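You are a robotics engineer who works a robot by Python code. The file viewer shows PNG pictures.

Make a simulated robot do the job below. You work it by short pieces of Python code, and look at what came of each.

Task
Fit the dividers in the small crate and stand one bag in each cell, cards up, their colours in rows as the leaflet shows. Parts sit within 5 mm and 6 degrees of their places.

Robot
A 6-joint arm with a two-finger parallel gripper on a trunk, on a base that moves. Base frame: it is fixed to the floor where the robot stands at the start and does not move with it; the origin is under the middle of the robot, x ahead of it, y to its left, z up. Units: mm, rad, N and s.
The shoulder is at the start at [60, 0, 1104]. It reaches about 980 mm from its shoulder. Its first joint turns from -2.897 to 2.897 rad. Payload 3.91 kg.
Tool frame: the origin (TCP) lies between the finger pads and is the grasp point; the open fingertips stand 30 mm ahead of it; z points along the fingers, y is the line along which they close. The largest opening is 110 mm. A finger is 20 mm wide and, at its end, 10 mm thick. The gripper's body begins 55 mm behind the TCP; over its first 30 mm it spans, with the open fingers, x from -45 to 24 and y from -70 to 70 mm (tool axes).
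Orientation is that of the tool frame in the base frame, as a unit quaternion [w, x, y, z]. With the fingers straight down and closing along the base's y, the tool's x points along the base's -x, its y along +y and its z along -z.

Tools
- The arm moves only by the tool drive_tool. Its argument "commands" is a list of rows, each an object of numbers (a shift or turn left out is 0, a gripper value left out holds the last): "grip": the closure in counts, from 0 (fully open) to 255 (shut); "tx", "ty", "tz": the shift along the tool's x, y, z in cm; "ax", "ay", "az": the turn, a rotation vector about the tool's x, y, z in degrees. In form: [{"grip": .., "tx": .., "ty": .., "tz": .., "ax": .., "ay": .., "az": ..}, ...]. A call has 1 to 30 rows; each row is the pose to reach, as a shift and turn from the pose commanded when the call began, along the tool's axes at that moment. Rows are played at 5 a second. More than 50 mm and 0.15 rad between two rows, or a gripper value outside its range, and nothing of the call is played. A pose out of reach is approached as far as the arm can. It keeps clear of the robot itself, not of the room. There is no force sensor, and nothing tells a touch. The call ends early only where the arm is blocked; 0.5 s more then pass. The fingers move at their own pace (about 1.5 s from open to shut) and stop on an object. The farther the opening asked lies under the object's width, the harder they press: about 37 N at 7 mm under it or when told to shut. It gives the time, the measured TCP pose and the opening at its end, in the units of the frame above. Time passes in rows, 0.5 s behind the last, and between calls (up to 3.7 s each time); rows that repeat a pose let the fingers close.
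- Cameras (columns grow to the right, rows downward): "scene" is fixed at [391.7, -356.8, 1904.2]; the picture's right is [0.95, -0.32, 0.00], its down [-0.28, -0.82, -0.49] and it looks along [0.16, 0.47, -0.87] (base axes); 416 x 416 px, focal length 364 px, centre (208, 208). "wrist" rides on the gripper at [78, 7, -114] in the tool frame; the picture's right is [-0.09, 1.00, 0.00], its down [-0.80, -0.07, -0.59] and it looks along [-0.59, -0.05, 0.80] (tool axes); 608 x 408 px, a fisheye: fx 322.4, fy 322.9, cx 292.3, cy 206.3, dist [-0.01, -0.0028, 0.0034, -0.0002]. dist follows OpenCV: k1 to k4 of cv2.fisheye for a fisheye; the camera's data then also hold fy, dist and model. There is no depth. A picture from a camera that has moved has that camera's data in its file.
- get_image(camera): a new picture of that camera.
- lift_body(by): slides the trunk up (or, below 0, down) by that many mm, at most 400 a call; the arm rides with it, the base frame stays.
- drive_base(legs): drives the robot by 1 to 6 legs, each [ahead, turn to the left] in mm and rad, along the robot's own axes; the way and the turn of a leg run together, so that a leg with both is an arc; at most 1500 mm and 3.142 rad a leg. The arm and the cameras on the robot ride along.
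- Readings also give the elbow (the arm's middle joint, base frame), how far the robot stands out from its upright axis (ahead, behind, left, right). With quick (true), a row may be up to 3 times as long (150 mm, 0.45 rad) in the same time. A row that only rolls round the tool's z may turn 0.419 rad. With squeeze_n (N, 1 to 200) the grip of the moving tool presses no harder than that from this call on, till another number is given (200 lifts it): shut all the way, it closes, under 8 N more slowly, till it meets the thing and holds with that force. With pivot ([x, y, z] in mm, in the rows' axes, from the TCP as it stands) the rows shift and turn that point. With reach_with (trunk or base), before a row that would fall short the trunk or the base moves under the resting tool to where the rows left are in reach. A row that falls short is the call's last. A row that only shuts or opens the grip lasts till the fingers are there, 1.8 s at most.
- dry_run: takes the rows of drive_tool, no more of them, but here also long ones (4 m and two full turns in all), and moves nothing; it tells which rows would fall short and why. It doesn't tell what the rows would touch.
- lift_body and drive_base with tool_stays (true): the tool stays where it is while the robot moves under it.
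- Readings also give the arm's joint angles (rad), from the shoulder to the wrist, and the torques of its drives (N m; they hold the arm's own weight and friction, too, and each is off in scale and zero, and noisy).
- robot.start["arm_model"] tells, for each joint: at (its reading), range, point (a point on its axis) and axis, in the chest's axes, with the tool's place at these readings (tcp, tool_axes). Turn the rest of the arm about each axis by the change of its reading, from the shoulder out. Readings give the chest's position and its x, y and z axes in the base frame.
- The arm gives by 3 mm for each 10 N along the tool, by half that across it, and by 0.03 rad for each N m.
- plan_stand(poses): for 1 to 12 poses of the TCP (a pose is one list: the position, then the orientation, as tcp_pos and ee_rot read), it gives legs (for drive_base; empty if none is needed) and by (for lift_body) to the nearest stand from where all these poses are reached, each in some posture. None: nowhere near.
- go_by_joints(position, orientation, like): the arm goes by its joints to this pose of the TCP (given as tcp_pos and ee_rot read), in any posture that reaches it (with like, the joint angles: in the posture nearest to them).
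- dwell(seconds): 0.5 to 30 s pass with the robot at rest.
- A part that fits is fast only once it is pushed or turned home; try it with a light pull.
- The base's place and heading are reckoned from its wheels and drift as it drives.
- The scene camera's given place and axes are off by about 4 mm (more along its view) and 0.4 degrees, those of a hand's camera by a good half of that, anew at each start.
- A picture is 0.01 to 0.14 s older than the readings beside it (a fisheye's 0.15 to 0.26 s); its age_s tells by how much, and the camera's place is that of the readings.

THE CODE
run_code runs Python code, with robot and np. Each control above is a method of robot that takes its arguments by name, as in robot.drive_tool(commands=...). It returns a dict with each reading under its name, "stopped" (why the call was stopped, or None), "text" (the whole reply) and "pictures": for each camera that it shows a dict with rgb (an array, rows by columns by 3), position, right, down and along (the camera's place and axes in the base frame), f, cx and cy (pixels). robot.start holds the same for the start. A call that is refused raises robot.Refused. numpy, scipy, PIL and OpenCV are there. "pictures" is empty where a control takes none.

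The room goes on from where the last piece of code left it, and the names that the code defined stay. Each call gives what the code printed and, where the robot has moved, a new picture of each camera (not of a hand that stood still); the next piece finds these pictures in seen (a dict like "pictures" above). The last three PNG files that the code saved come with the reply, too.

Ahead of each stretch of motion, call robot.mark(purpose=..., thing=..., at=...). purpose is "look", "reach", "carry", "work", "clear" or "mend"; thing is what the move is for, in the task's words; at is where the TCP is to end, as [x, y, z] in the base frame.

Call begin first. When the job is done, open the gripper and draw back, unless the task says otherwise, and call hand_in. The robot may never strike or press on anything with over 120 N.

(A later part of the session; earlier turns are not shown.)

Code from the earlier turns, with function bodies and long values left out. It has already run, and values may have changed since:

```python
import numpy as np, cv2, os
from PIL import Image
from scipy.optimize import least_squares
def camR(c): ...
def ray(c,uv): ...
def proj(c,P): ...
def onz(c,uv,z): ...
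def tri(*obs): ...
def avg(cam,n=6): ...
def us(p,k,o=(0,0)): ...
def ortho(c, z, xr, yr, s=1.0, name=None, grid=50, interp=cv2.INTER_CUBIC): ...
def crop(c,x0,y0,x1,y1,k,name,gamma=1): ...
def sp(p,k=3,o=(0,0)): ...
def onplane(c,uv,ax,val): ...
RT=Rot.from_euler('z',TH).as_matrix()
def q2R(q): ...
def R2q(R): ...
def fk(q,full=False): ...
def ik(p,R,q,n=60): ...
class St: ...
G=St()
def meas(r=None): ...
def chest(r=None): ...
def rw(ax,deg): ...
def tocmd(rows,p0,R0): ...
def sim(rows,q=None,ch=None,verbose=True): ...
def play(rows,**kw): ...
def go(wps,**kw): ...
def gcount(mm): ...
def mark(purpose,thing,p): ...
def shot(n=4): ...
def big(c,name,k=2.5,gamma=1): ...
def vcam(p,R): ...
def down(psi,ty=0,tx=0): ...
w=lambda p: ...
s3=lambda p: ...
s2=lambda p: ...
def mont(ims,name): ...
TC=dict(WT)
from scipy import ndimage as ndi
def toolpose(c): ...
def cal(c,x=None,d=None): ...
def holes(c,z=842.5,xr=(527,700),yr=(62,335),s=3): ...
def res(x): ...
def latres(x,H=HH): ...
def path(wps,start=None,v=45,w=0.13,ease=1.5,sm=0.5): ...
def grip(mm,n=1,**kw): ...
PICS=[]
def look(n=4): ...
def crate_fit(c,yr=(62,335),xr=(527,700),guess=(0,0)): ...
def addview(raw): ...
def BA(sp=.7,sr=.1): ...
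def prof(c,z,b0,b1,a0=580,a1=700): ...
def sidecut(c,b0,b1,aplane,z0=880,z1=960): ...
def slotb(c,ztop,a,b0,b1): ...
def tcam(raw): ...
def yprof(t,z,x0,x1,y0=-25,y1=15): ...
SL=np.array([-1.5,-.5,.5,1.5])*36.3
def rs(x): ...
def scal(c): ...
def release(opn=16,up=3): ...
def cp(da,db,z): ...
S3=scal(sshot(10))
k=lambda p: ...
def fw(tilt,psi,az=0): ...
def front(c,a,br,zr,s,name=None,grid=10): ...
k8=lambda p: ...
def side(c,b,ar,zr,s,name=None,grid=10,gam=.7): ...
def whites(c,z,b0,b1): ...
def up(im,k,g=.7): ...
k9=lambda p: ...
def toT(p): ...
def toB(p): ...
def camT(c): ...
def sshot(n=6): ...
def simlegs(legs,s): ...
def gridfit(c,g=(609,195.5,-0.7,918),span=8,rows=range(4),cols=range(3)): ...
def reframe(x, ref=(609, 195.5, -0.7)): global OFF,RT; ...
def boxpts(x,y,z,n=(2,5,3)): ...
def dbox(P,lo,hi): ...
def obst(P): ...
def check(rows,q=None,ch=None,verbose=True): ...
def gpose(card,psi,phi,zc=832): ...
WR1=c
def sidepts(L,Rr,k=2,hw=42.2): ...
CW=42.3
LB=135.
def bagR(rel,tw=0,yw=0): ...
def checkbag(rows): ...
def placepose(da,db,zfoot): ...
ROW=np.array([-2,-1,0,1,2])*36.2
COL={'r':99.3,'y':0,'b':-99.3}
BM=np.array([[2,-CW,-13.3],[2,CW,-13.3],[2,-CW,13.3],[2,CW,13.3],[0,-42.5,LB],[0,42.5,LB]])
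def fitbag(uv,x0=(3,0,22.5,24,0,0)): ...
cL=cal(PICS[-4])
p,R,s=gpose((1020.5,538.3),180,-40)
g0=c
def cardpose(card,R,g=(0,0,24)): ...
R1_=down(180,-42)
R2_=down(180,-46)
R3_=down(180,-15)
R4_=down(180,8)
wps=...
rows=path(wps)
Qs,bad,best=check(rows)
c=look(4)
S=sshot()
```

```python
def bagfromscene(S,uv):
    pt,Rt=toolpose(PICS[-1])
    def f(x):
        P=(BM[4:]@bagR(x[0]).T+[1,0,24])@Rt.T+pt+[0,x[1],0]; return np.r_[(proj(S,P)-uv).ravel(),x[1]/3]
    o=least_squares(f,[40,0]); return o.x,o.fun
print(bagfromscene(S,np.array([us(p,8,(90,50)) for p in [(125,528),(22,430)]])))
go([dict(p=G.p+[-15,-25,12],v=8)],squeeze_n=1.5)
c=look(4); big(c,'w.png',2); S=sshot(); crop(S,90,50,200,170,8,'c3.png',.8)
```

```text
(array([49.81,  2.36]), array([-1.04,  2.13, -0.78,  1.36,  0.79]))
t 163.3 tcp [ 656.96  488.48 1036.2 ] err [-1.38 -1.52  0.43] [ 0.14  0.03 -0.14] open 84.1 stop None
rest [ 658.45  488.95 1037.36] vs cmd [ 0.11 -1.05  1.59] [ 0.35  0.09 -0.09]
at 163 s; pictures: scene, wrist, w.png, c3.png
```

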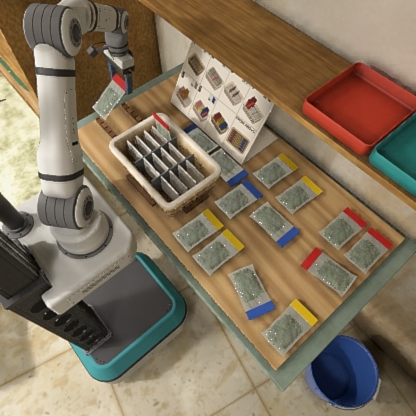

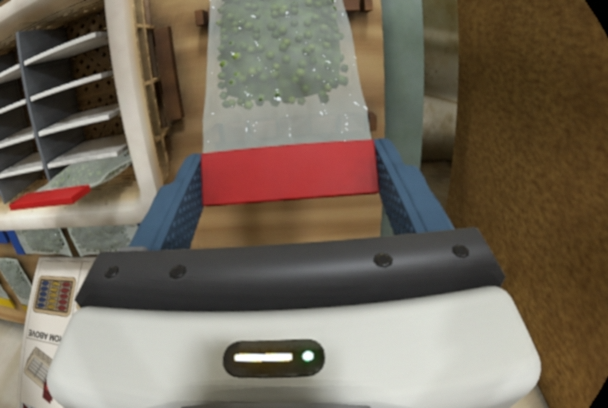

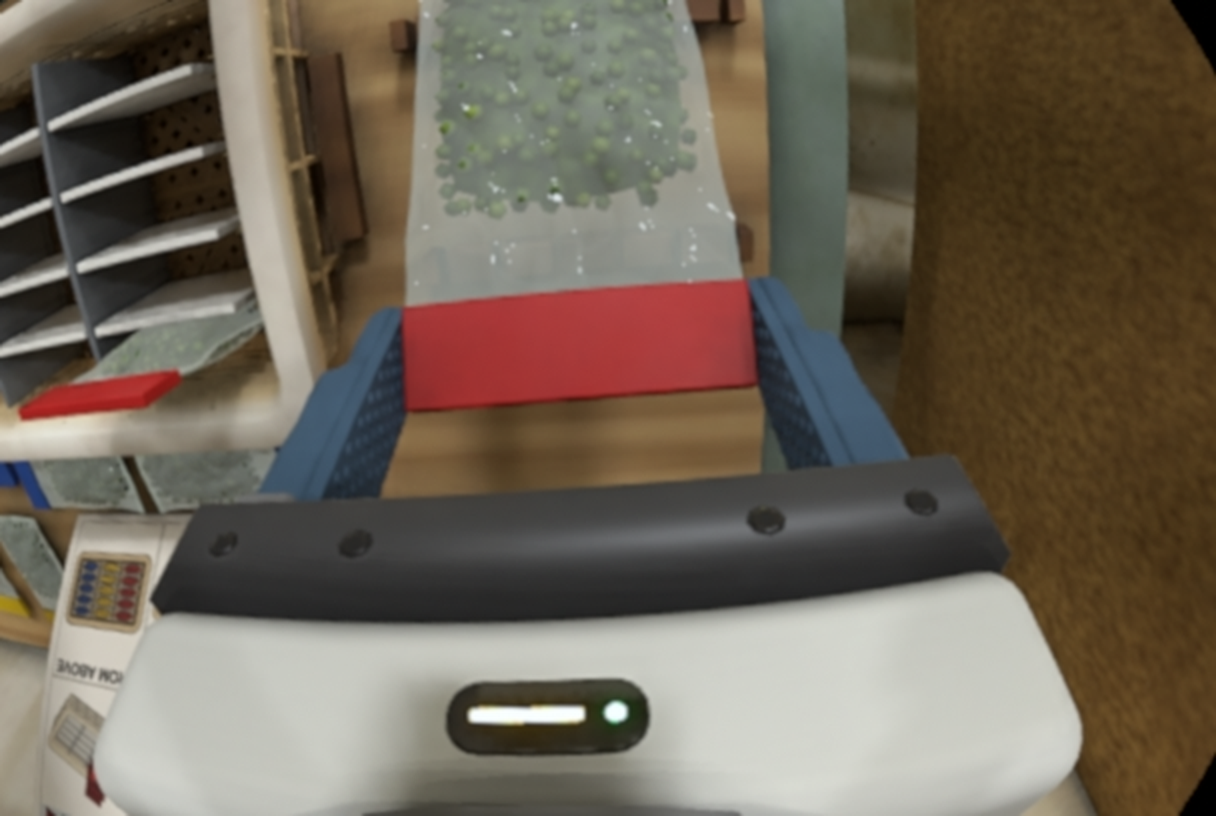

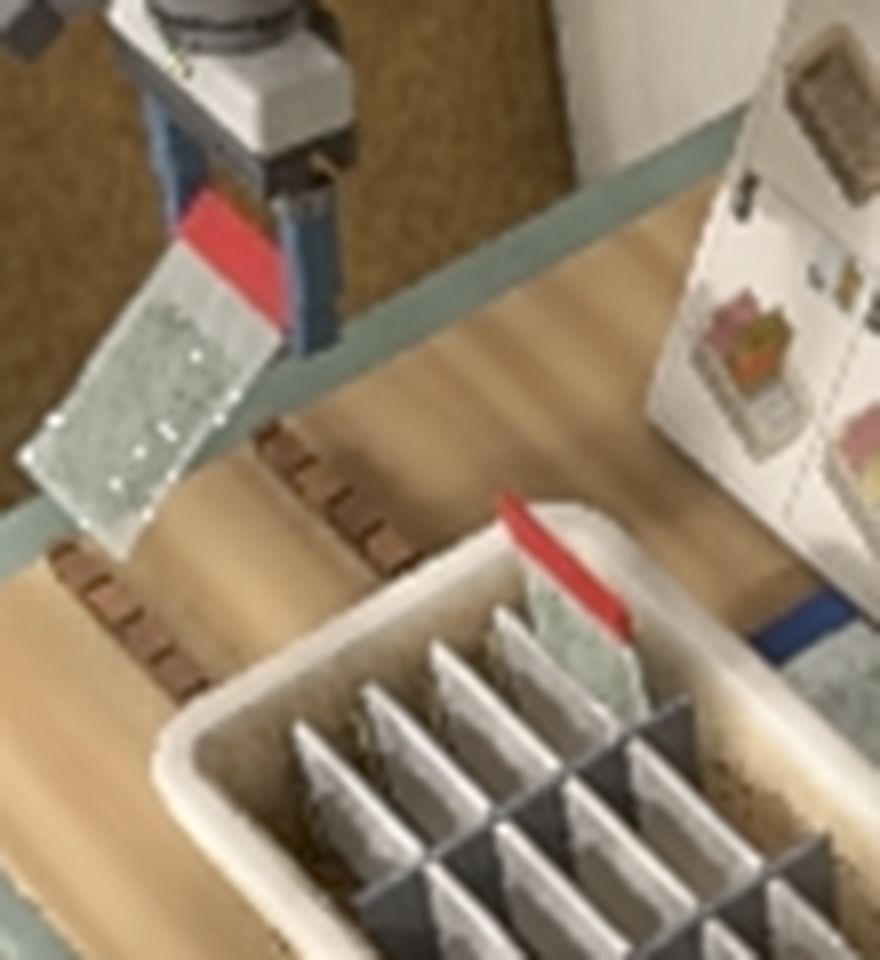

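```python
im=ortho(WR1,842.5,(710,820),(395,540),4,grid=0).astype(np.float32)
HWs=np.array([13.3,25,35,45,60,80,100,115,128,135]); HWv=np.array([41.9,41.8,41.5,40.7,40.2,40,40.1,40.8,42,42.8])
def fitbag2(c,col,rel0=None,show=None):
    """pose of the held bag in the tool frame, from the card's colour edge and the film's outline"""
    t=cal(TC); im=ndi.gaussian_filter(c['rgb'].astype(np.float32),(.7,.7,0))
    r_,g_,b_=im[...,0],im[...,1],im[...,2]; sm=im.sum(2)+1
    f={'r':(r_-g_)/sm/.33,'y':(np.minimum(r_,g_)-b_)/sm/.30,'b':(b_-np.maximum(r_,g_))/sm/.22}[col]
    f=np.clip((f-.35)/.5,0,1)
    chroma=np.dstack([np.log(sm)*.35,(r_-b_)/sm*3,(r_-g_)/sm*3])
    def smp(I,uv): return ndi.map_coordinates(I,[uv[...,1],uv[...,0]],order=1,mode='nearest')
    def P(x,pts): return proj(t,np.array(pts)@bagR(*x[3:]).T+x[:3])
    ys=np.linspace(-36,36,13); ss=np.arange(18,132,4.); hw=np.interp(ss,HWs,HWv)
    def sc(x):
        # silhouette edges of the 4 mm card
        cam=(t['position']-x[:3])@bagR(*x[3:]); xt=-2 if cam[2]<-13.3 else 2; xl=2 if cam[2]<13.3 else 1
        e=0
        for xx_,zz,sg in((xt,-13.3,-1),(xl,13.3,1)):
            uv=P(x,np.c_[np.full(13,xx_),ys,np.full(13,zz)])
            e+=(smp(f,uv+[0,sg*1.3])-smp(f,uv-[0,sg*1.3])).mean()
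        for sg in(-1,1):
            uv=P(x,np.c_[0*ss,sg*hw,ss]); ok=(uv[:,1]>2)&(uv[:,1]<230)
            if ok.sum()<5: return 0
            d=np.sqrt(sum((smp(chroma[...,k],uv+[1.3,0])-smp(chroma[...,k],uv-[1.3,0]))**2 for k in range(3)))
            e+=np.clip(d[ok]/.25,0,1).mean()*.8
        uv=P(x,np.c_[0*ys,ys*1.1,0*ys+LB]); ok=uv[:,1]>2
        return -e+(x[1]/1.5)**2*.1+(x[5]/2)**2*.05+((x[2]-24)/4)**2*.03+(x[0]/6)**2*.03
    from scipy.optimize import minimize
    rels=np.arange(10,75,4) if rel0 is None else rel0+np.arange(-10,11,3)
    cand=sorted((sc(np.array([x_,0,24,r,tw,0.])),x_,r,tw) for r in rels for x_ in(-3,-1,1,3) for tw in(-3,0,3))[:5]
    o=min((minimize(sc,x0,method='Nelder-Mead',options=dict(initial_simplex=np.r_[[np.zeros(6)],np.diag([1,.5,1,2,1.5,.5])]+x0,xatol=.05,fatol=1e-3)) for x0 in [np.array([x_,0,24,r,tw,0.]) for _,x_,r,tw in cand]),key=lambda o:o.fun)
    x=o.x; print('bag',x,round(o.fun,2))
    if show:
        v=up(c['rgb'][:230,170:410],4,.9).copy()
        for pts in (np.c_[0*HWs,HWv,HWs],np.c_[0*HWs,-HWv,HWs],[[2,CW,-13.3],[2,0,-13.3],[2,-CW,-13.3],[2,CW,13.3],[2,0,13.3],[2,-CW,13.3],[0,0,LB]]):
            for u in P(x,pts): cv2.circle(v,tuple(((u-[170,0]+.5)*4).astype(int).tolist()),3,(255,0,255),-1)
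        Image.fromarray(v).save(show)
    return x
fitbag2(cL,'r',show='f0.png')
xb=fitbag2(c,'r',show='f1.png'); print(bagfromscene(S,np.array([us(p,8,(90,50)) for p in [(122,558),(18,457)]])))
G.bag=(xb[:3],bagR(*xb[3:]))
h,Rh=placepose(ROW[3],COL['r'],935); e,_=placepose(ROW[3],COL['r'],841); print(h,e)
wps=[dict(p=[635,420,1095],R=down(180,-25)),dict(p=h+[-4,0,10],R=Rh),dict(p=h,v=5)]
rows=path(wps); check(rows+path([dict(p=e)],start=rows[-1])); checkbag(rows);
```

```text
bag [ 2.05  0.4  22.66 22.74 -3.05 -0.21] -3.49
bag [-0.34  0.59 20.6  53.15  3.65  0.45] -3.43
(array([49.24,  2.41]), array([-0.9 ,  2.  , -0.7 ,  1.25,  0.8 ]))
[ 630.61  291.74 1082.08] [630.61 291.74 988.08]
n 16 q end [-0.66  0.33  0.    2.63 -2.44  0.79  3.01] q4 1.67 2.63 q6 0.46 1.01 q7 0.68 3.01 bad [(8, np.float64(0.0), [3], np.float64(0.4)), (9, np.float64(0.0), [3], np.float64(0.13)), (10, np.float64(0.0), [3], np.float64(0.03)), (11, np.float64(0.0), [3], np.float64(0.01)), (12, np.float64(0.0), [3], np.float64(0.09)), (13, np.float64(0.0), [3], np.float64(0.18)), (14, np.float64(0.0), [3], np.float64(0.14)), (15, np.float64(0.0), [3, 6], np.float64(0.05))]
  close: {}
  bag close: {'crate': (5, 11)}
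at 163 s; pictures: f0.png, f1.png
```

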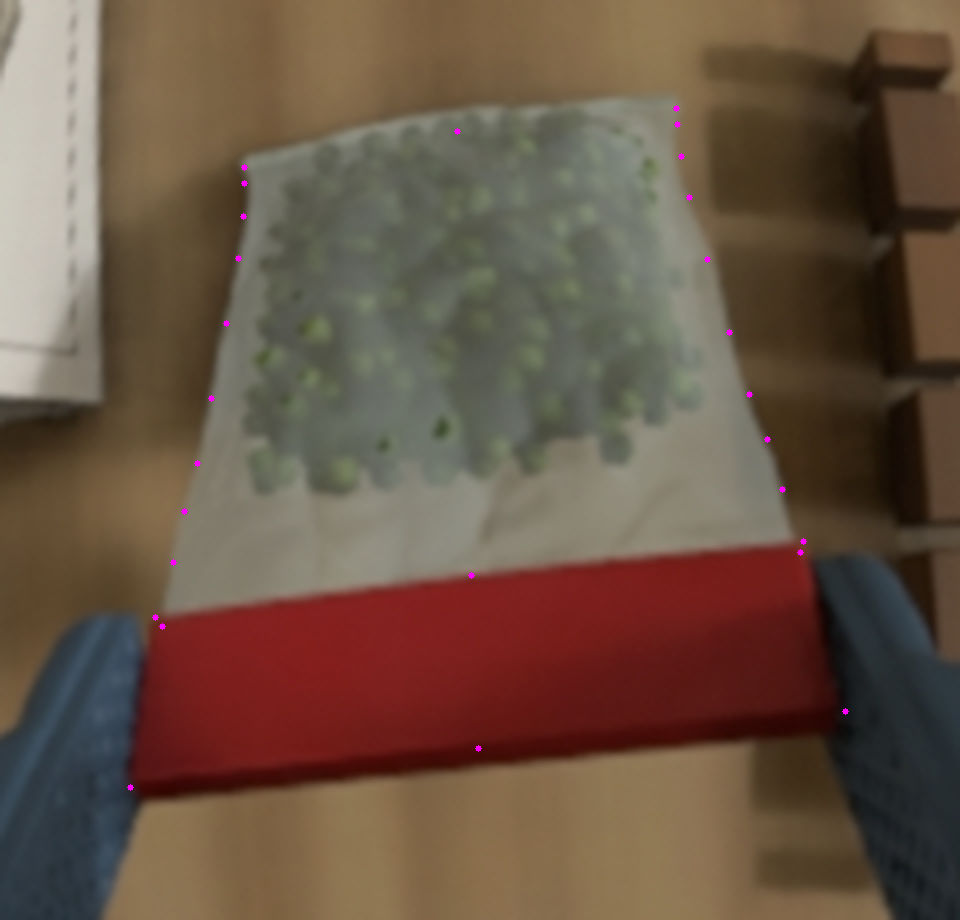

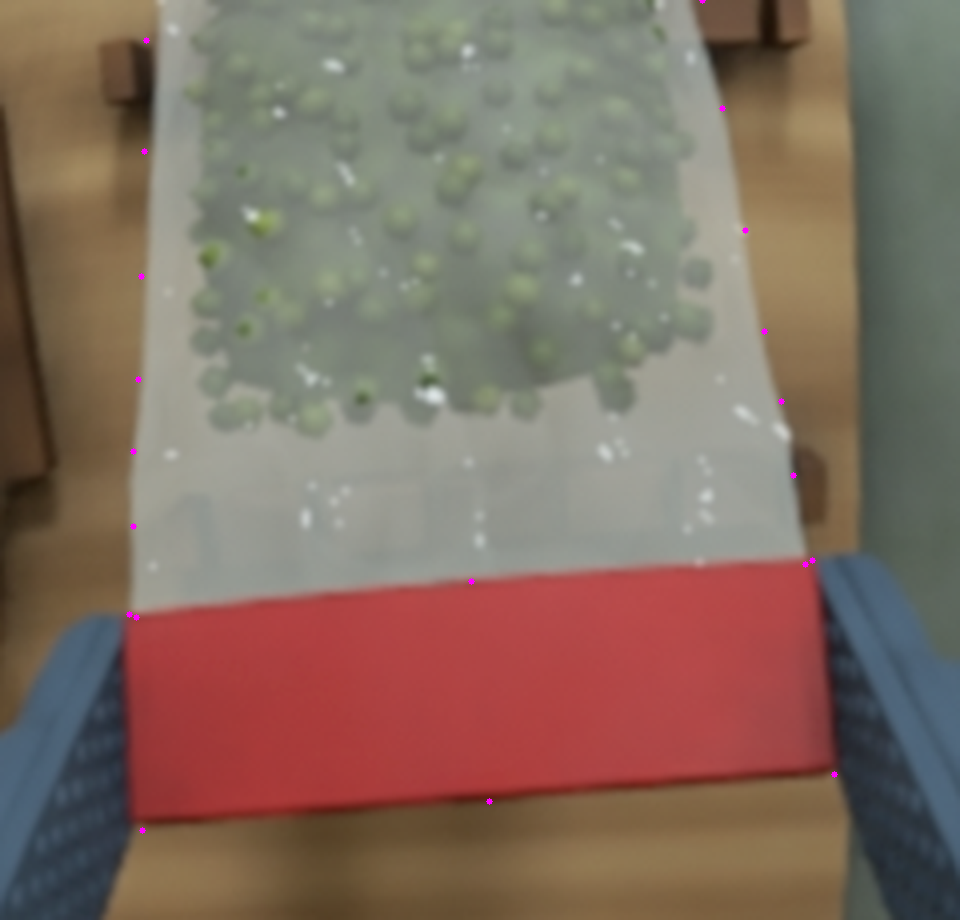

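```python
G.bag=(np.array([-.3,.3,21.5]),bagR(51.5,2.5,.3))
pc=np.array([630,292,1100.]); Rc=down(179,-30)
rows=path([dict(p=[645,420,1085],R=down(180,-10)),dict(p=pc,R=Rc)]); Qs,bad,best=check(rows); checkbag(rows)
x,y,h=G.r['robot x, y, heading']; s0=(*toT([x,y,0])[:2],h-np.arctan2(RT[1,0],RT[0,0])); print(s0)
def mk(v): return [[v[0],-0.35],[20,-1.1],[v[1],0],[v[2],1.45-s0[2]]]
o=least_squares(lambda v:np.r_[simlegs(mk(v),s0)[-1,:2]-[203,-190],(v[2]-130)*.05],[-100,200,130]); legs=mk(o.x); print(legs)
tr=simlegs(legs,s0); print(tr[-1],'chest a max',max((tr[:,0]+185*np.cos(tr[:,2])+150*np.abs(np.sin(tr[:,2])))),'base b max',max(tr[:,1]+260*np.abs(np.sin(tr[:,2]))+263*np.cos(tr[:,2])))
q=Qs[-1]; L=[]
for a,b,hh in tr[::4]:
    q,e_=ik(rw('z',np.degrees(hh)).T@(pc-[a,b,1103]),rw('z',np.degrees(hh)).T@Rc,q); L.append(np.r_[q,e_])
L=np.array(L); print(L.min(0),L.max(0))
```

```text
n 7 q end [-0.57 -0.02  0.    2.35 -0.68  0.46  1.15] q4 1.68 2.35 q6 0.46 1.02 q7 0.67 1.15 bad []
  close: {}
  bag close: {}
(np.float64(193.58998669863965), np.float64(119.65528966774987), np.float64(-0.00638484429642322))
[[np.float64(-120.86435316975425), -0.35], [20, -1.1], [np.float64(238.85418156784615), 0], [np.float64(130.0), np.float64(1.4563848442964231)]]
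[ 203. -190.   -0.] chest a max 397.644194061182 base b max 507.26934200424796
[-2.26 -0.01  0.    1.38 -0.67  0.44  0.85  0.  ] [-0.58  0.63  0.    2.33 -0.51  0.88  1.42  0.01]
at 163 s; pictures: none, as the robot has not moved
```

```python
mark('carry','red bag 2',pc)
grip(0,squeeze_n=12)
play(rows)
r=robot.drive_base(legs=[[float(a),float(b)] for a,b in legs],tool_stays=True); G.r=r; print(r['text'])
c=look(6); big(c,'w.png',2); S=sshot(); crop(S,90,50,220,190,7,'c3.png',.8)
ortho(c,918,(540,740),(0,400),3,'o1.png',grid=10);
```

```text
t 163.8 tcp [ 657.21  489.36 1036.4 ] err [-1.13 -0.64  0.63] [ 0.14  0.03 -0.14] open 84.2 stop None
t 165.6 tcp [ 628.14  292.21 1101.5 ] err [-1.86  0.21  1.5 ] [0.34 0.11 0.23] open 84.1 stop None
time: 177.3
tcp_pos: [477.3, 509.6, 1100.3]
ee_rot: [0.254, -0.178, 0.95, 0.048]
opening: 84.1
joint angles: [-1.799, 0.321, 0.0, 1.895, -0.518, 0.515, 0.911]
joint torques: [0.11, -17.95, -1.48, -6.99, -0.32, -0.34, -0.08]
elbow: [180.8, 226.1, 1470.2]
trunk travel left (down, up): [-529.0, 81.0]
robot x, y, heading: [39.5, 151.6, -0.915]
stands out: [260.0, 260.0, 603.0, 263.0]
chest position: [38.7, 150.0, 1103.0]
chest axes: [[0.6052, -0.796, -0.0001], [0.796, 0.6052, -0.0002], [0.0002, 0.0001, 1.0]]
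cut short: leg 2
rest [ 630.61  296.87 1101.87] vs cmd [0.61 4.87 1.87] [ 0.15 -0.01  0.34]
at 177 s; pictures: scene, wrist, w.png, c3.png, o1.png
```

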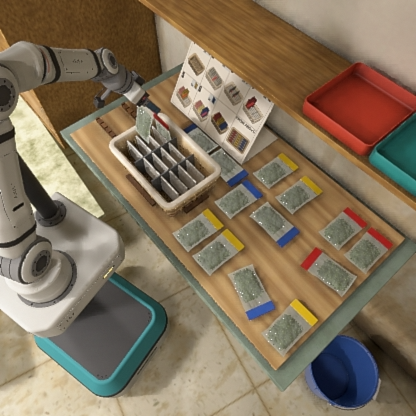

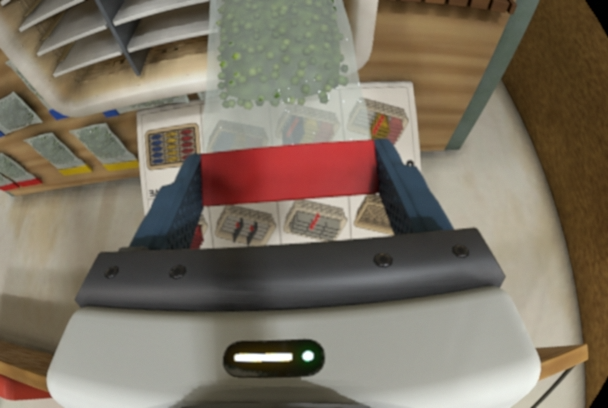

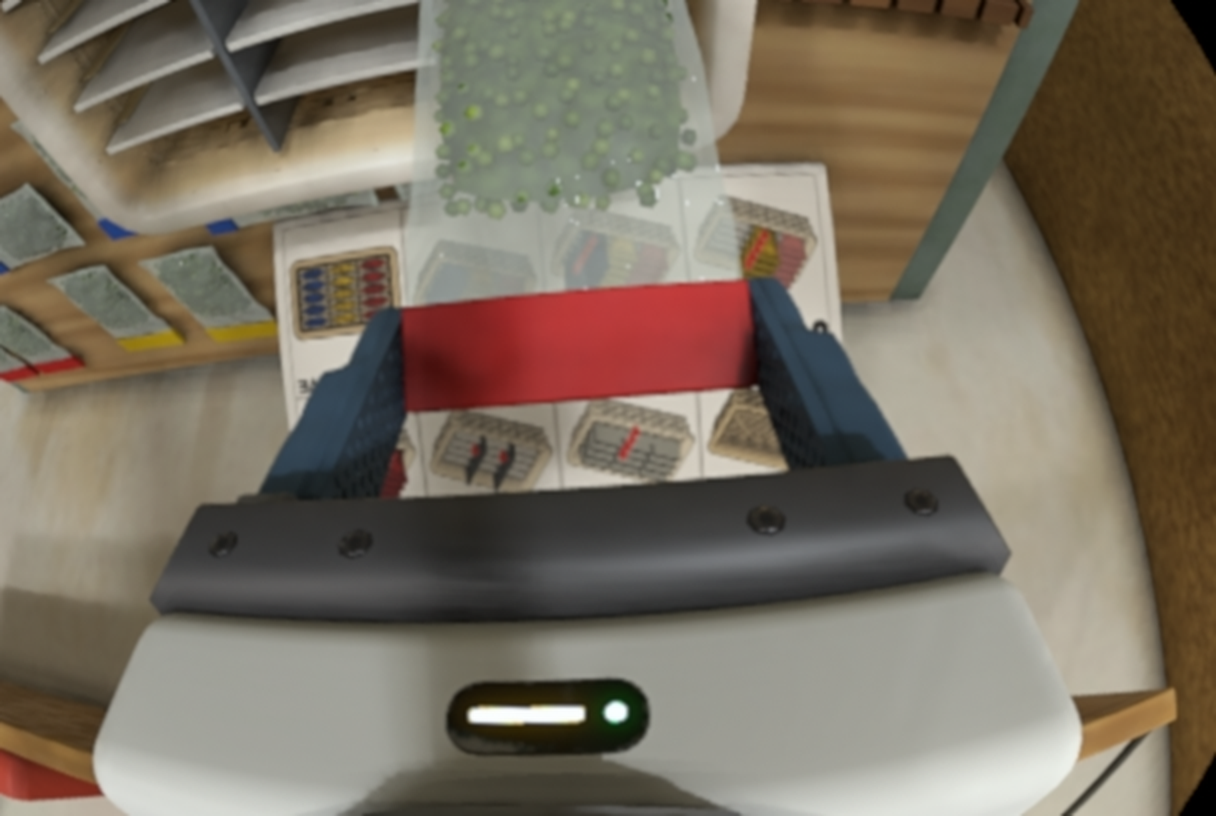

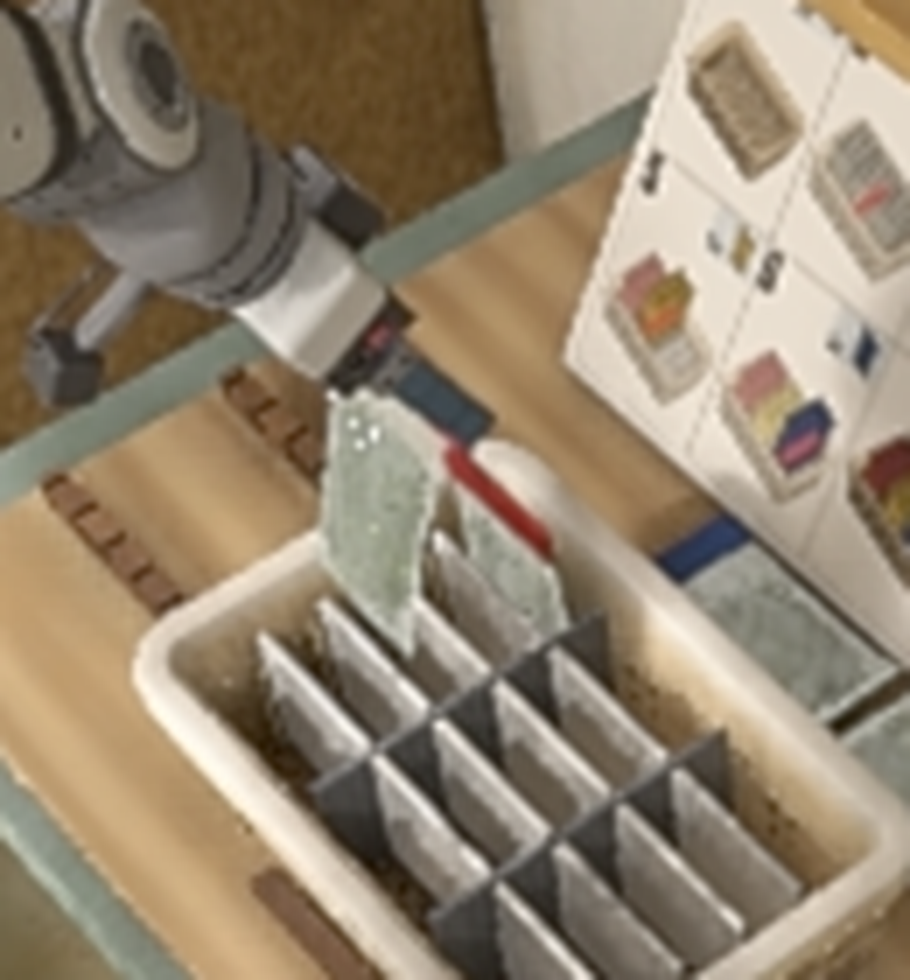

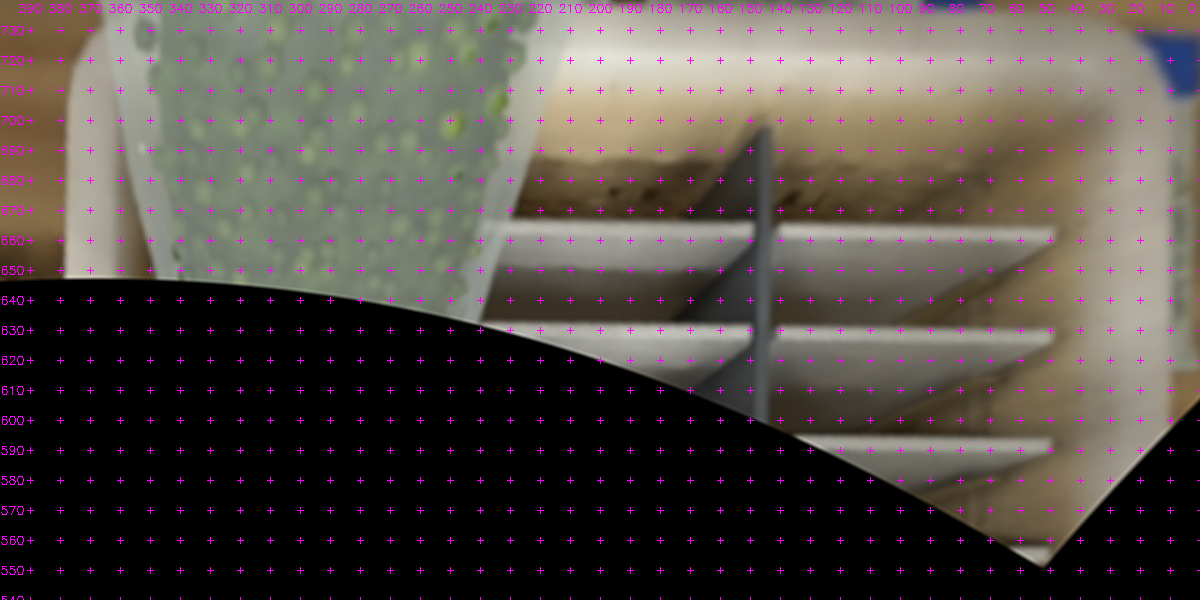

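```python
print(r['stopped'],{k:v for k,v in r.items() if k not in('text','pictures')})
def basepose():
    x,y,h=G.r['robot x, y, heading']; return (*toT([x,y,0])[:2],h-np.arctan2(RT[1,0],RT[0,0]))
s0=basepose(); print(s0)
def mk(v): return [[v[0],-0.15],[v[1],0.15-s0[2]]]
o=least_squares(lambda v:np.r_[simlegs(mk(v),s0)[-1,:2]-[203,-190]],[200,130]); legs=mk(o.x); print(legs)
tr=simlegs(legs,s0); print(tr[-1],'chest a max',max((tr[:,0]+185*np.cos(tr[:,2])+150*np.abs(np.sin(tr[:,2])))))
```

```text
None {'stopped': None, 'time': 177.3, 'tcp_pos': [477.3, 509.6, 1100.3], 'ee_rot': [0.254, -0.178, 0.95, 0.048], 'opening': 84.1, 'joint angles': [-1.799, 0.321, 0.0, 1.895, -0.518, 0.515, 0.911], 'joint torques': [0.11, -17.95, -1.48, -6.99, -0.32, -0.34, -0.08], 'elbow': [180.8, 226.1, 1470.2], 'trunk travel left (down, up)': [-529.0, 81.0], 'robot x, y, heading': [39.5, 151.6, -0.915], 'stands out': [260.0, 260.0, 603.0, 263.0], 'chest position': [38.7, 150.0, 1103.0], 'chest axes': [[0.6052, -0.796, -0.0001], [0.796, 0.6052, -0.0002], [0.0002, 0.0001, 1.0]], 'cut short': 'leg 2'}
(np.float64(88.84837303853489), np.float64(130.09053608924654), np.float64(-1.2963848442964232))
[[np.float64(272.60006318943266), -0.15], [np.float64(87.73451427514524), np.float64(1.4463848442964231)]]
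[ 203. -190.    0.] chest a max 408.41169390373585
at 177 s; pictures: none, as the robot has not moved
```

```python
r=robot.drive_base(legs=[[float(a),float(b)] for a,b in legs],tool_stays=True); G.r=r; print(r['text']); print(basepose())
c=look(6); S=sshot(); crop(S,90,50,220,190,7,'c3.png',.8)
ortho(c,918,(540,740),(0,400),3,'o1.png',grid=10);
```

```text
time: 179.0
tcp_pos: [477.7, 509.3, 1100.7]
ee_rot: [0.255, -0.177, 0.949, 0.047]
opening: 84.1
joint angles: [-1.895, 0.351, 0.0, 1.852, -0.552, 0.562, 1.004]
joint torques: [-0.27, -19.37, -1.41, -7.36, -0.45, -0.2, 0.01]
elbow: [198.0, 207.5, 1469.8]
trunk travel left (down, up): [-529.0, 81.0]
robot x, y, heading: [65.5, 116.0, -0.935]
stands out: [260.0, 260.0, 603.0, 263.0]
chest position: [63.2, 116.9, 1103.7]
chest axes: [[0.5918, -0.8061, 0.0], [0.8061, 0.5918, 0.0], [0.0, 0.0, 1.0]]
cut short: leg 1
(np.float64(99.72973544510538), np.float64(87.3710329065447), np.float64(-1.3163848442964232))
rest [ 630.88  296.46 1102.27] vs cmd [0.88 4.46 2.27] [ 0.06 -0.05  0.29]
at 179 s; pictures: scene, wrist, c3.png, o1.png
```

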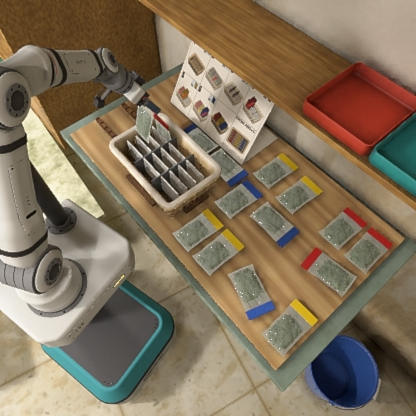

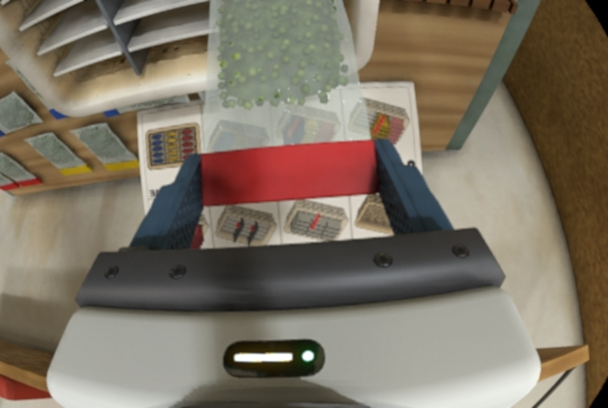

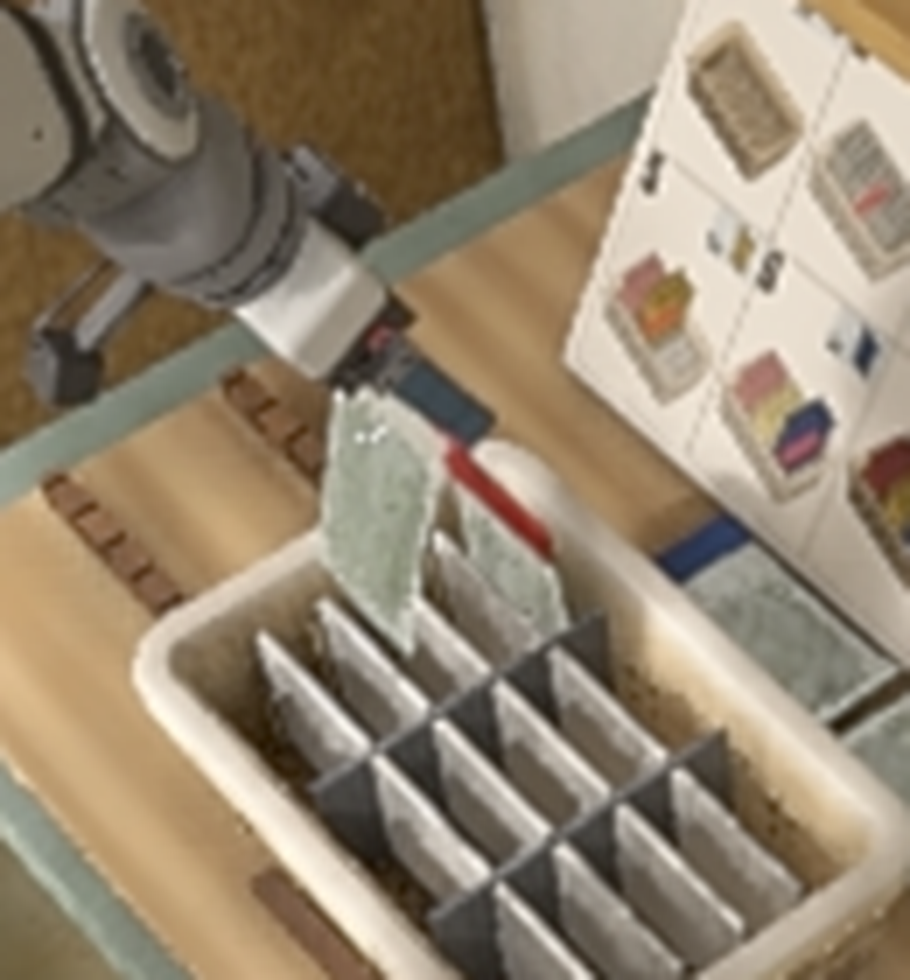

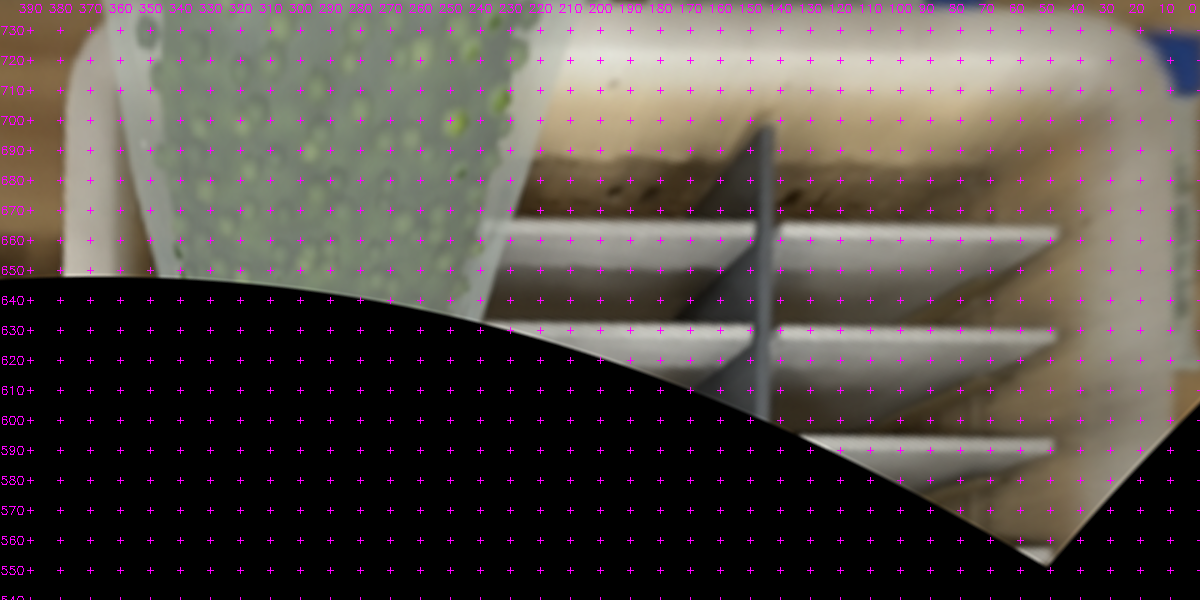

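```python
G.p,G.R=toolpose(PICS[-1]); G.p=G.p-[0,0,1.2]
x=gridfit(c,span=5,rows=[2,3],cols=[0,1])
KA,KB,KY=x[0],x[1],-1.0
h,Rh=placepose(ROW[3],COL['r'],935); e,_=placepose(ROW[3],COL['r'],841); print(h,e)
rows=path([dict(p=h+[-4,0,8],R=Rh),dict(p=h,v=5)]); r2=path([dict(p=e)],start=rows[-1]); Qs,_,_=check(rows+r2); print(Qs[:,0])
print(robot.dry_run(commands=tocmd(rows+r2,G.p,G.R))['text'])
```

```text
grid [612.43 192.65  -0.85 915.89] -86.0
[ 633.36  290.48 1083.15] [633.36 290.48 989.15]
n 10 q end [-1.93  0.54  0.    2.13 -2.17  0.55  2.64] q4 1.89 2.13 q6 0.42 0.55 q7 1.12 2.64 bad [(2, np.float64(0.0), [], np.float64(0.45))]
  close: {}
[-1.9  -1.92 -1.93 -1.94 -1.94 -1.93 -1.93 -1.93 -1.93 -1.93]
would fall short: row 3, 4, 5, 6, 7, 8, 9, 10 (row 3: the arm would meet the robot's body; short by 5.0 mm and 0.14 rad; the last pose is in reach with the trunk moved by 50.0 mm; with reach_with the robot looks for a place from which the rows are in reach)
at 179 s; pictures: scene, wrist
```

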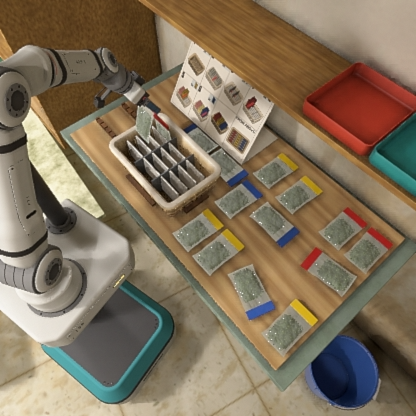

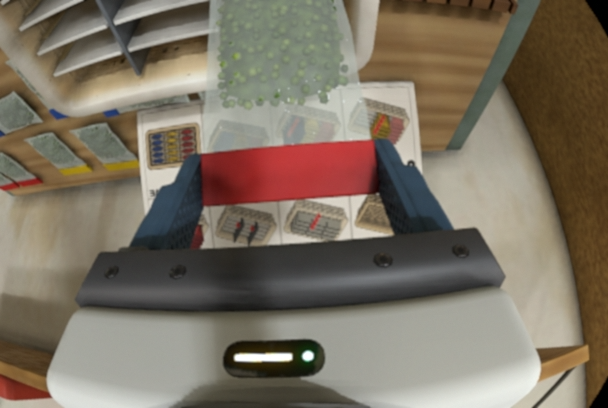

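```python
s0=basepose()
def mk(v): return [[v[0],-0.03],[v[1],0.03-s0[2]]]
o=least_squares(lambda v:np.r_[simlegs(mk(v),s0)[-1,:2]-[200,-190]],[200,130]); legs=mk(o.x); print(legs)
tr=simlegs(legs,s0); print('chest a max',max((tr[:,0]+60+125*np.cos(tr[:,2])+90*np.abs(np.sin(tr[:,2])))))
mark('carry','red bag 2',G.p+[70,-250,0])
r=robot.drive_base(legs=[[float(a),float(b)] for a,b in legs[:1]]); G.r=r; print(basepose(),meas()[0],r.get('cut short'),r['stopped'])
s0=basepose()
r=robot.drive_base(legs=[[float(legs[1][0]),float(-s0[2])]],tool_stays=True); G.r=r; print(r['text']); print(basepose())
c=look(6); G.p,G.R=toolpose(PICS[-1]); S=sshot(); crop(S,90,50,220,190,7,'c3.png',.8)
ortho(c,918,(540,740),(0,400),3,'o1.png',grid=10);
```

```text
[[np.float64(252.32999744375928), -0.03], [np.float64(55.833846606715824), np.float64(1.3463848442964232)]]
chest a max 394.0116285062433
(np.float64(159.73455047400216), np.float64(-158.74666693104905), np.float64(-1.3523848442964232)) [ 694.43   35.71 1101.6 ] None None
time: 192.6
tcp_pos: [637.4, 290.2, 1101.6]
ee_rot: [0.254, -0.164, 0.952, 0.042]
opening: 84.1
joint angles: [-0.597, 0.159, 0.0, 2.126, -0.649, 0.515, 1.15]
joint torques: [0.33, -13.71, -1.82, -6.88, -0.37, -0.14, 0.02]
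elbow: [371.5, 2.9, 1495.0]
trunk travel left (down, up): [-529.0, 81.0]
robot x, y, heading: [256.8, -102.7, 0.382]
stands out: [522.0, 260.0, 286.0, 263.0]
chest position: [259.0, -101.6, 1104.3]
chest axes: [[0.9288, 0.3706, -0.0001], [-0.3706, 0.9288, -0.0001], [0.0001, 0.0002, 1.0]]
(np.float64(195.88335618006744), np.float64(-186.81842936280856), np.float64(0.0006151557035767863))
rest [ 695.08   35.72 1102.03] vs cmd [  64.2  -260.74    0.96] [-0.05  0.11 -1.45]
at 193 s; pictures: scene, wrist, c3.png, o1.png
```

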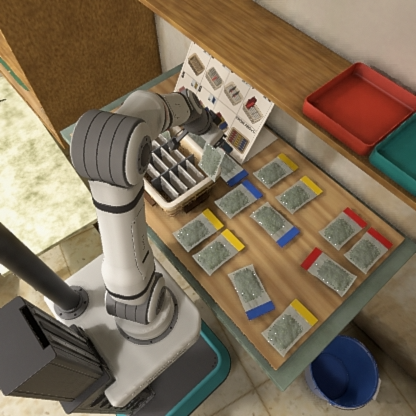

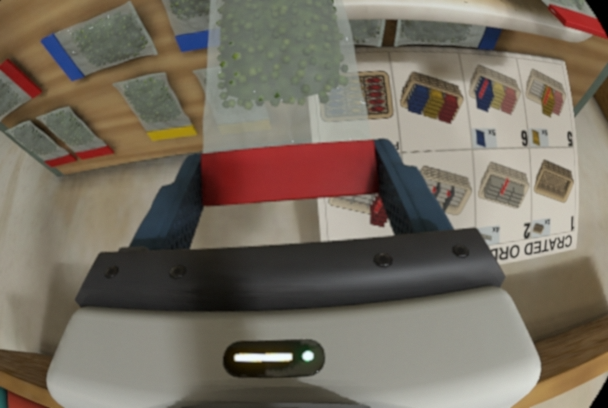

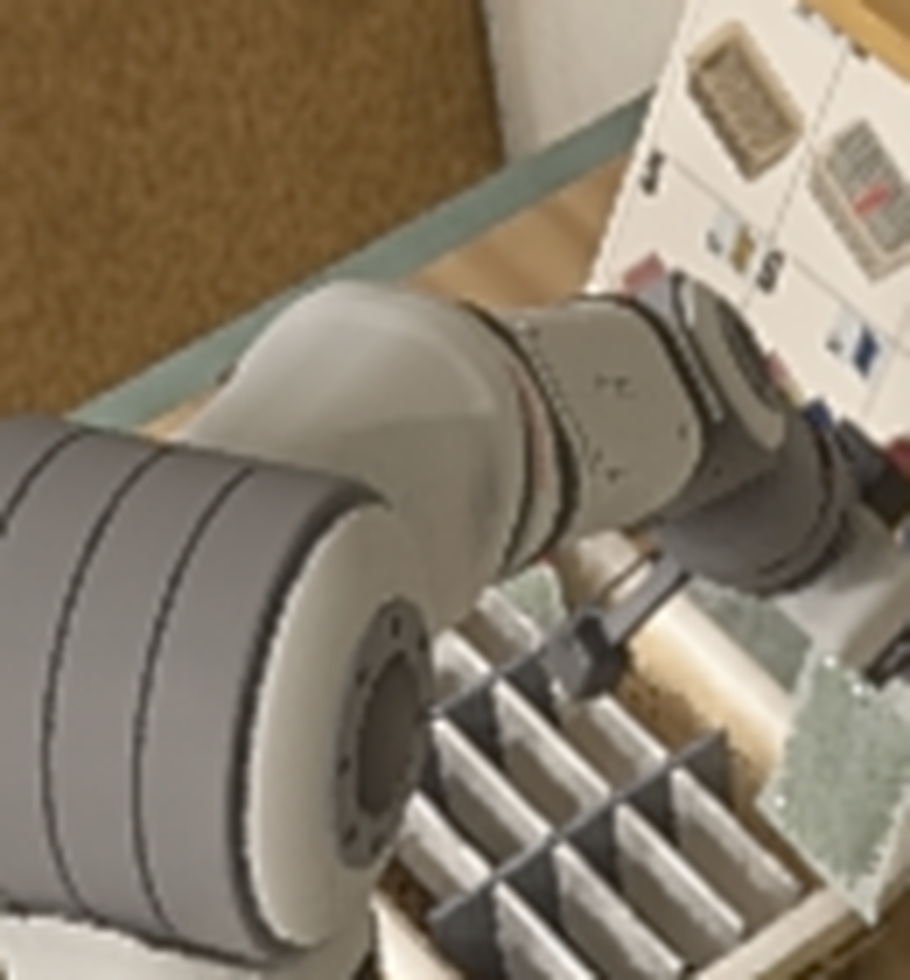

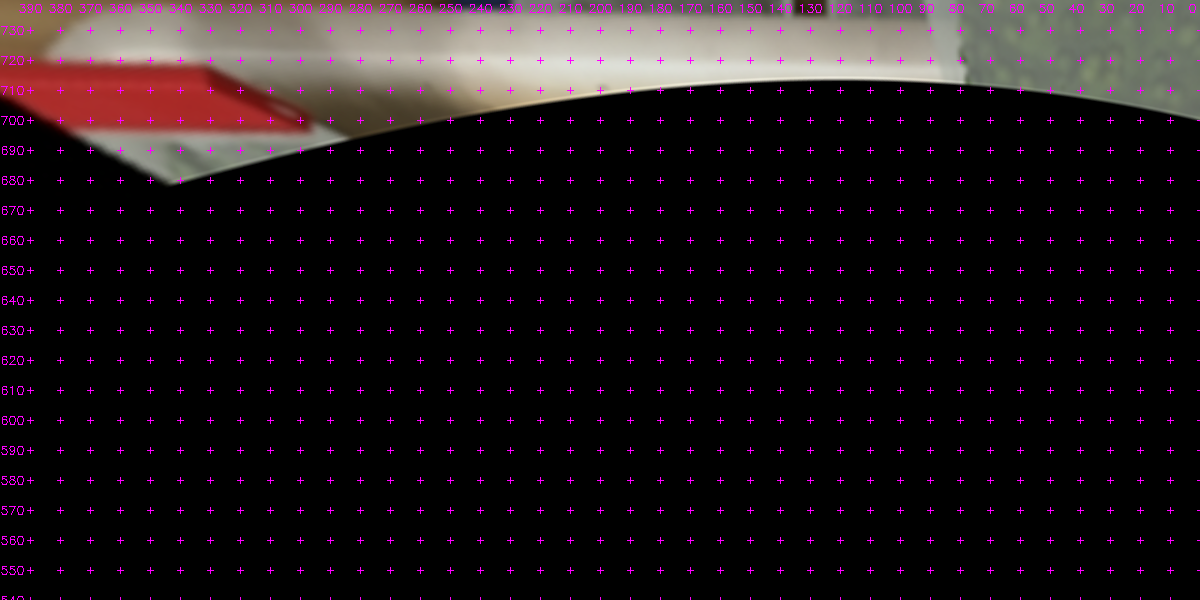

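```python
a=ortho(c,842.5,(690,1030),(-520,330),1.5,grid=50); b=ortho(S3,842.5,(690,1030),(-520,330),1.5,grid=50); Image.fromarray(np.vstack([a,b])).save('o2.png')
WP2=c
pc=np.array([612,270,1102.])
rows=path([dict(p=[650,150,1102]),dict(p=pc+[0,-6,0],R=down(179,-33)),dict(p=pc,v=5)]); Qs,bad,best=check(rows); checkbag(rows)
mark('carry','red bag 2',e)
play(rows)
c=look(6); ortho(c,918,(540,740),(0,400),3,'o1.png',grid=10); x=gridfit(c,span=12,rows=[2,3],cols=[0,1])
```

```text
n 8 q end [-1.09  0.41  0.    1.77 -0.73  0.82  1.58] q4 1.77 2.11 q6 0.54 0.82 q7 1.2 1.58 bad []
  close: {}
  bag close: {}
t 194.5 tcp [ 611.17  271.65 1100.3 ] err [-0.83  1.65 -1.7 ] [-0.31  0.25 -0.18] open 84.1 stop None
rest [ 612.06  270.48 1102.48] vs cmd [0.06 0.48 0.48] [-0.12  0.23 -0.15]
grid [610.63 195.05  -0.73 917.7 ] -70.3
at 194 s; pictures: scene, wrist, o2.png, o1.png
```

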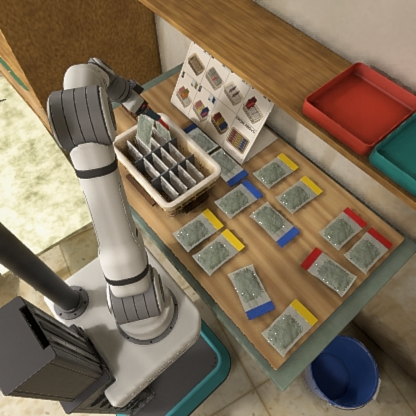

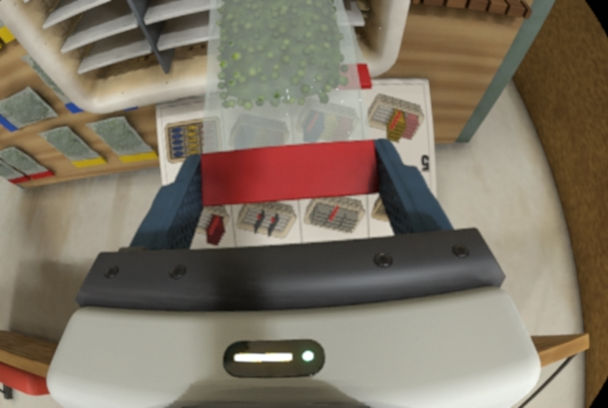

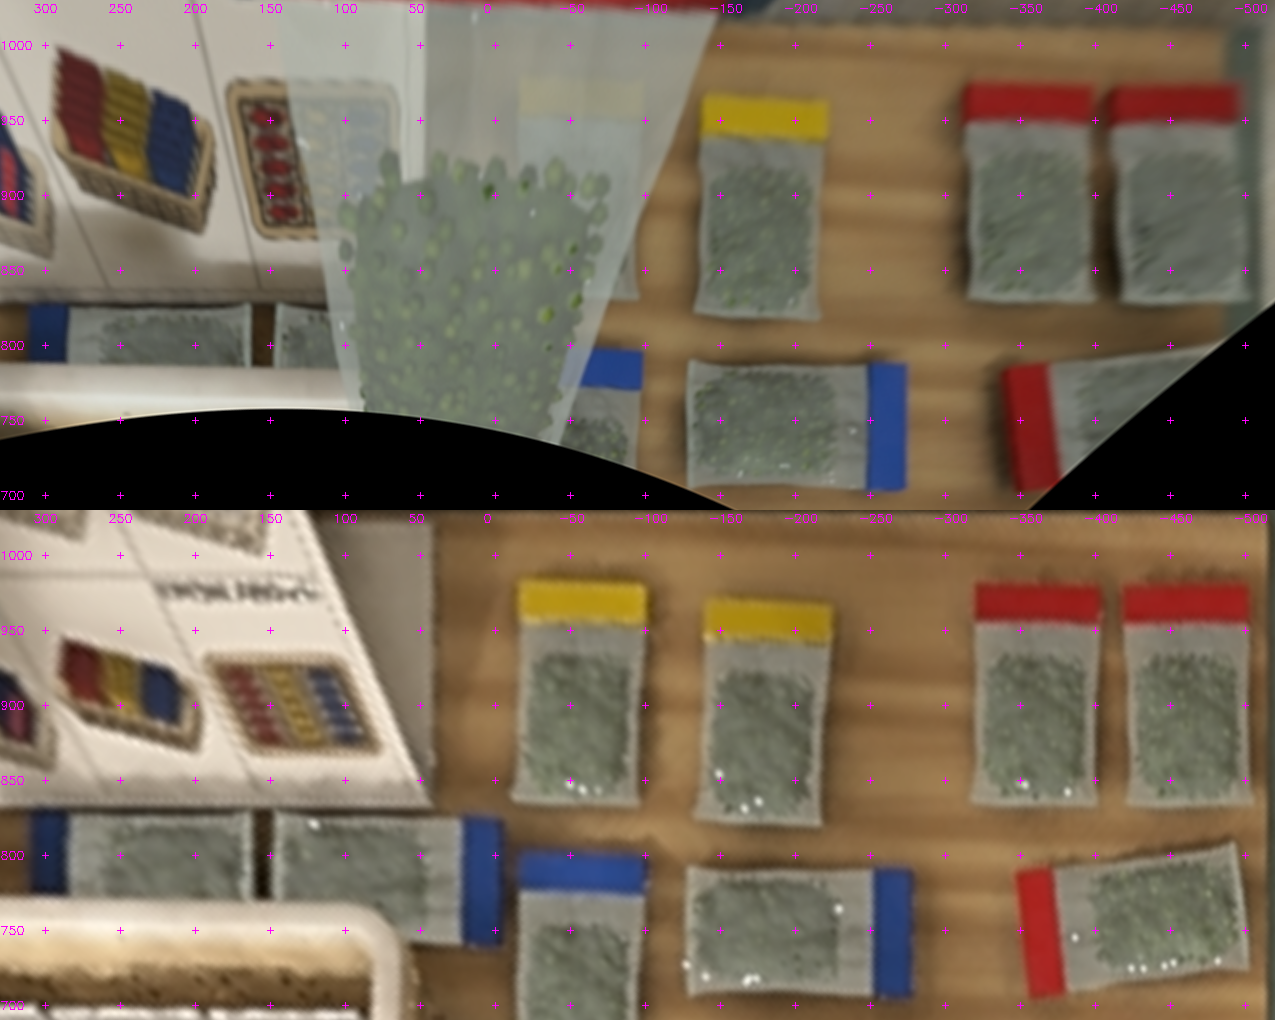

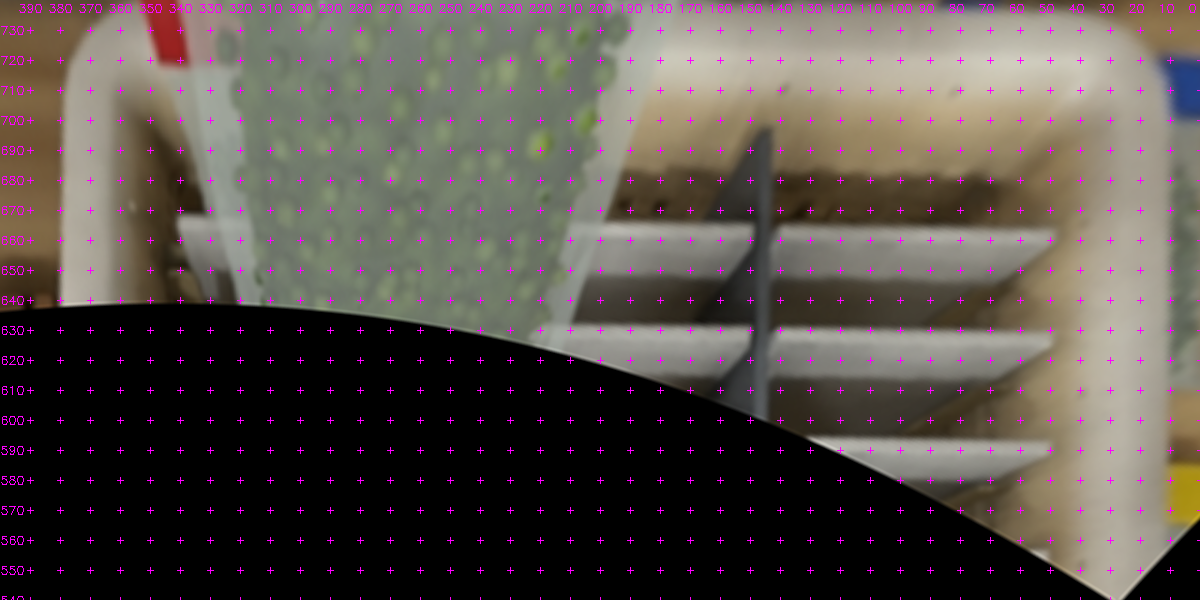

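```python
KA,KB,KY=610,194.6,-0.8
def placepose(da,db,zfoot,lean=0):
    Rb=rw('z',KY)@rw('y',lean)@down(180); R=Rb@G.bag[1].T
    foot=cp(da+np.sign(lean)*1.0,db,zfoot)
    return foot-Rb[:,2]*LB-R@G.bag[0],R
h,Rh=placepose(ROW[3],COL['r'],928,1)
rows=path([dict(p=h+[-2,0,8],R=Rh,w=.1),dict(p=h,v=5)]); check(rows); checkbag(rows)
play(rows)
c=look(4); big(c,'w.png',2); S=sshot(8)
def overlay(S,name,box=(120,90,200,180),k=10):
    pt,Rt=toolpose(PICS[-1]); Bw=(BM@G.bag[1].T+G.bag[0])@Rt.T+pt
    v=up(S['rgb'][box[1]:box[3],box[0]:box[2]],k,.9).copy()
    for u in proj(S,Bw): cv2.circle(v,tuple(((u-box[:2]+.5)*k).astype(int).tolist()),4,(255,0,255),-1)
    for da in SL:
        for db in(-145.7,145.7): u=proj(S,cp(da,db,919)); cv2.circle(v,tuple(((u-box[:2]+.5)*k).astype(int).tolist()),3,(0,255,255),-1)
    Image.fromarray(v).save(name)
overlay(S,'c3.png')
```

```text
n 6 q end [-1.14  0.51  0.    1.82 -1.26  0.81  2.05] q4 1.78 1.82 q6 0.79 0.81 q7 1.64 2.05 bad []
  close: {}
  bag close: {'crate': (-2, 5)}
t 195.9 tcp [ 634.19  293.88 1075.5 ] err [ 0.02  1.42 -0.92] [-0.23 -0.09 -0.  ] open 84.1 stop None
rest [ 634.88  291.89 1075.7 ] vs cmd [ 0.7  -0.57 -0.72] [-0.21 -0.1  -0.02]
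at 196 s; pictures: scene, wrist, w.png, c3.png
```

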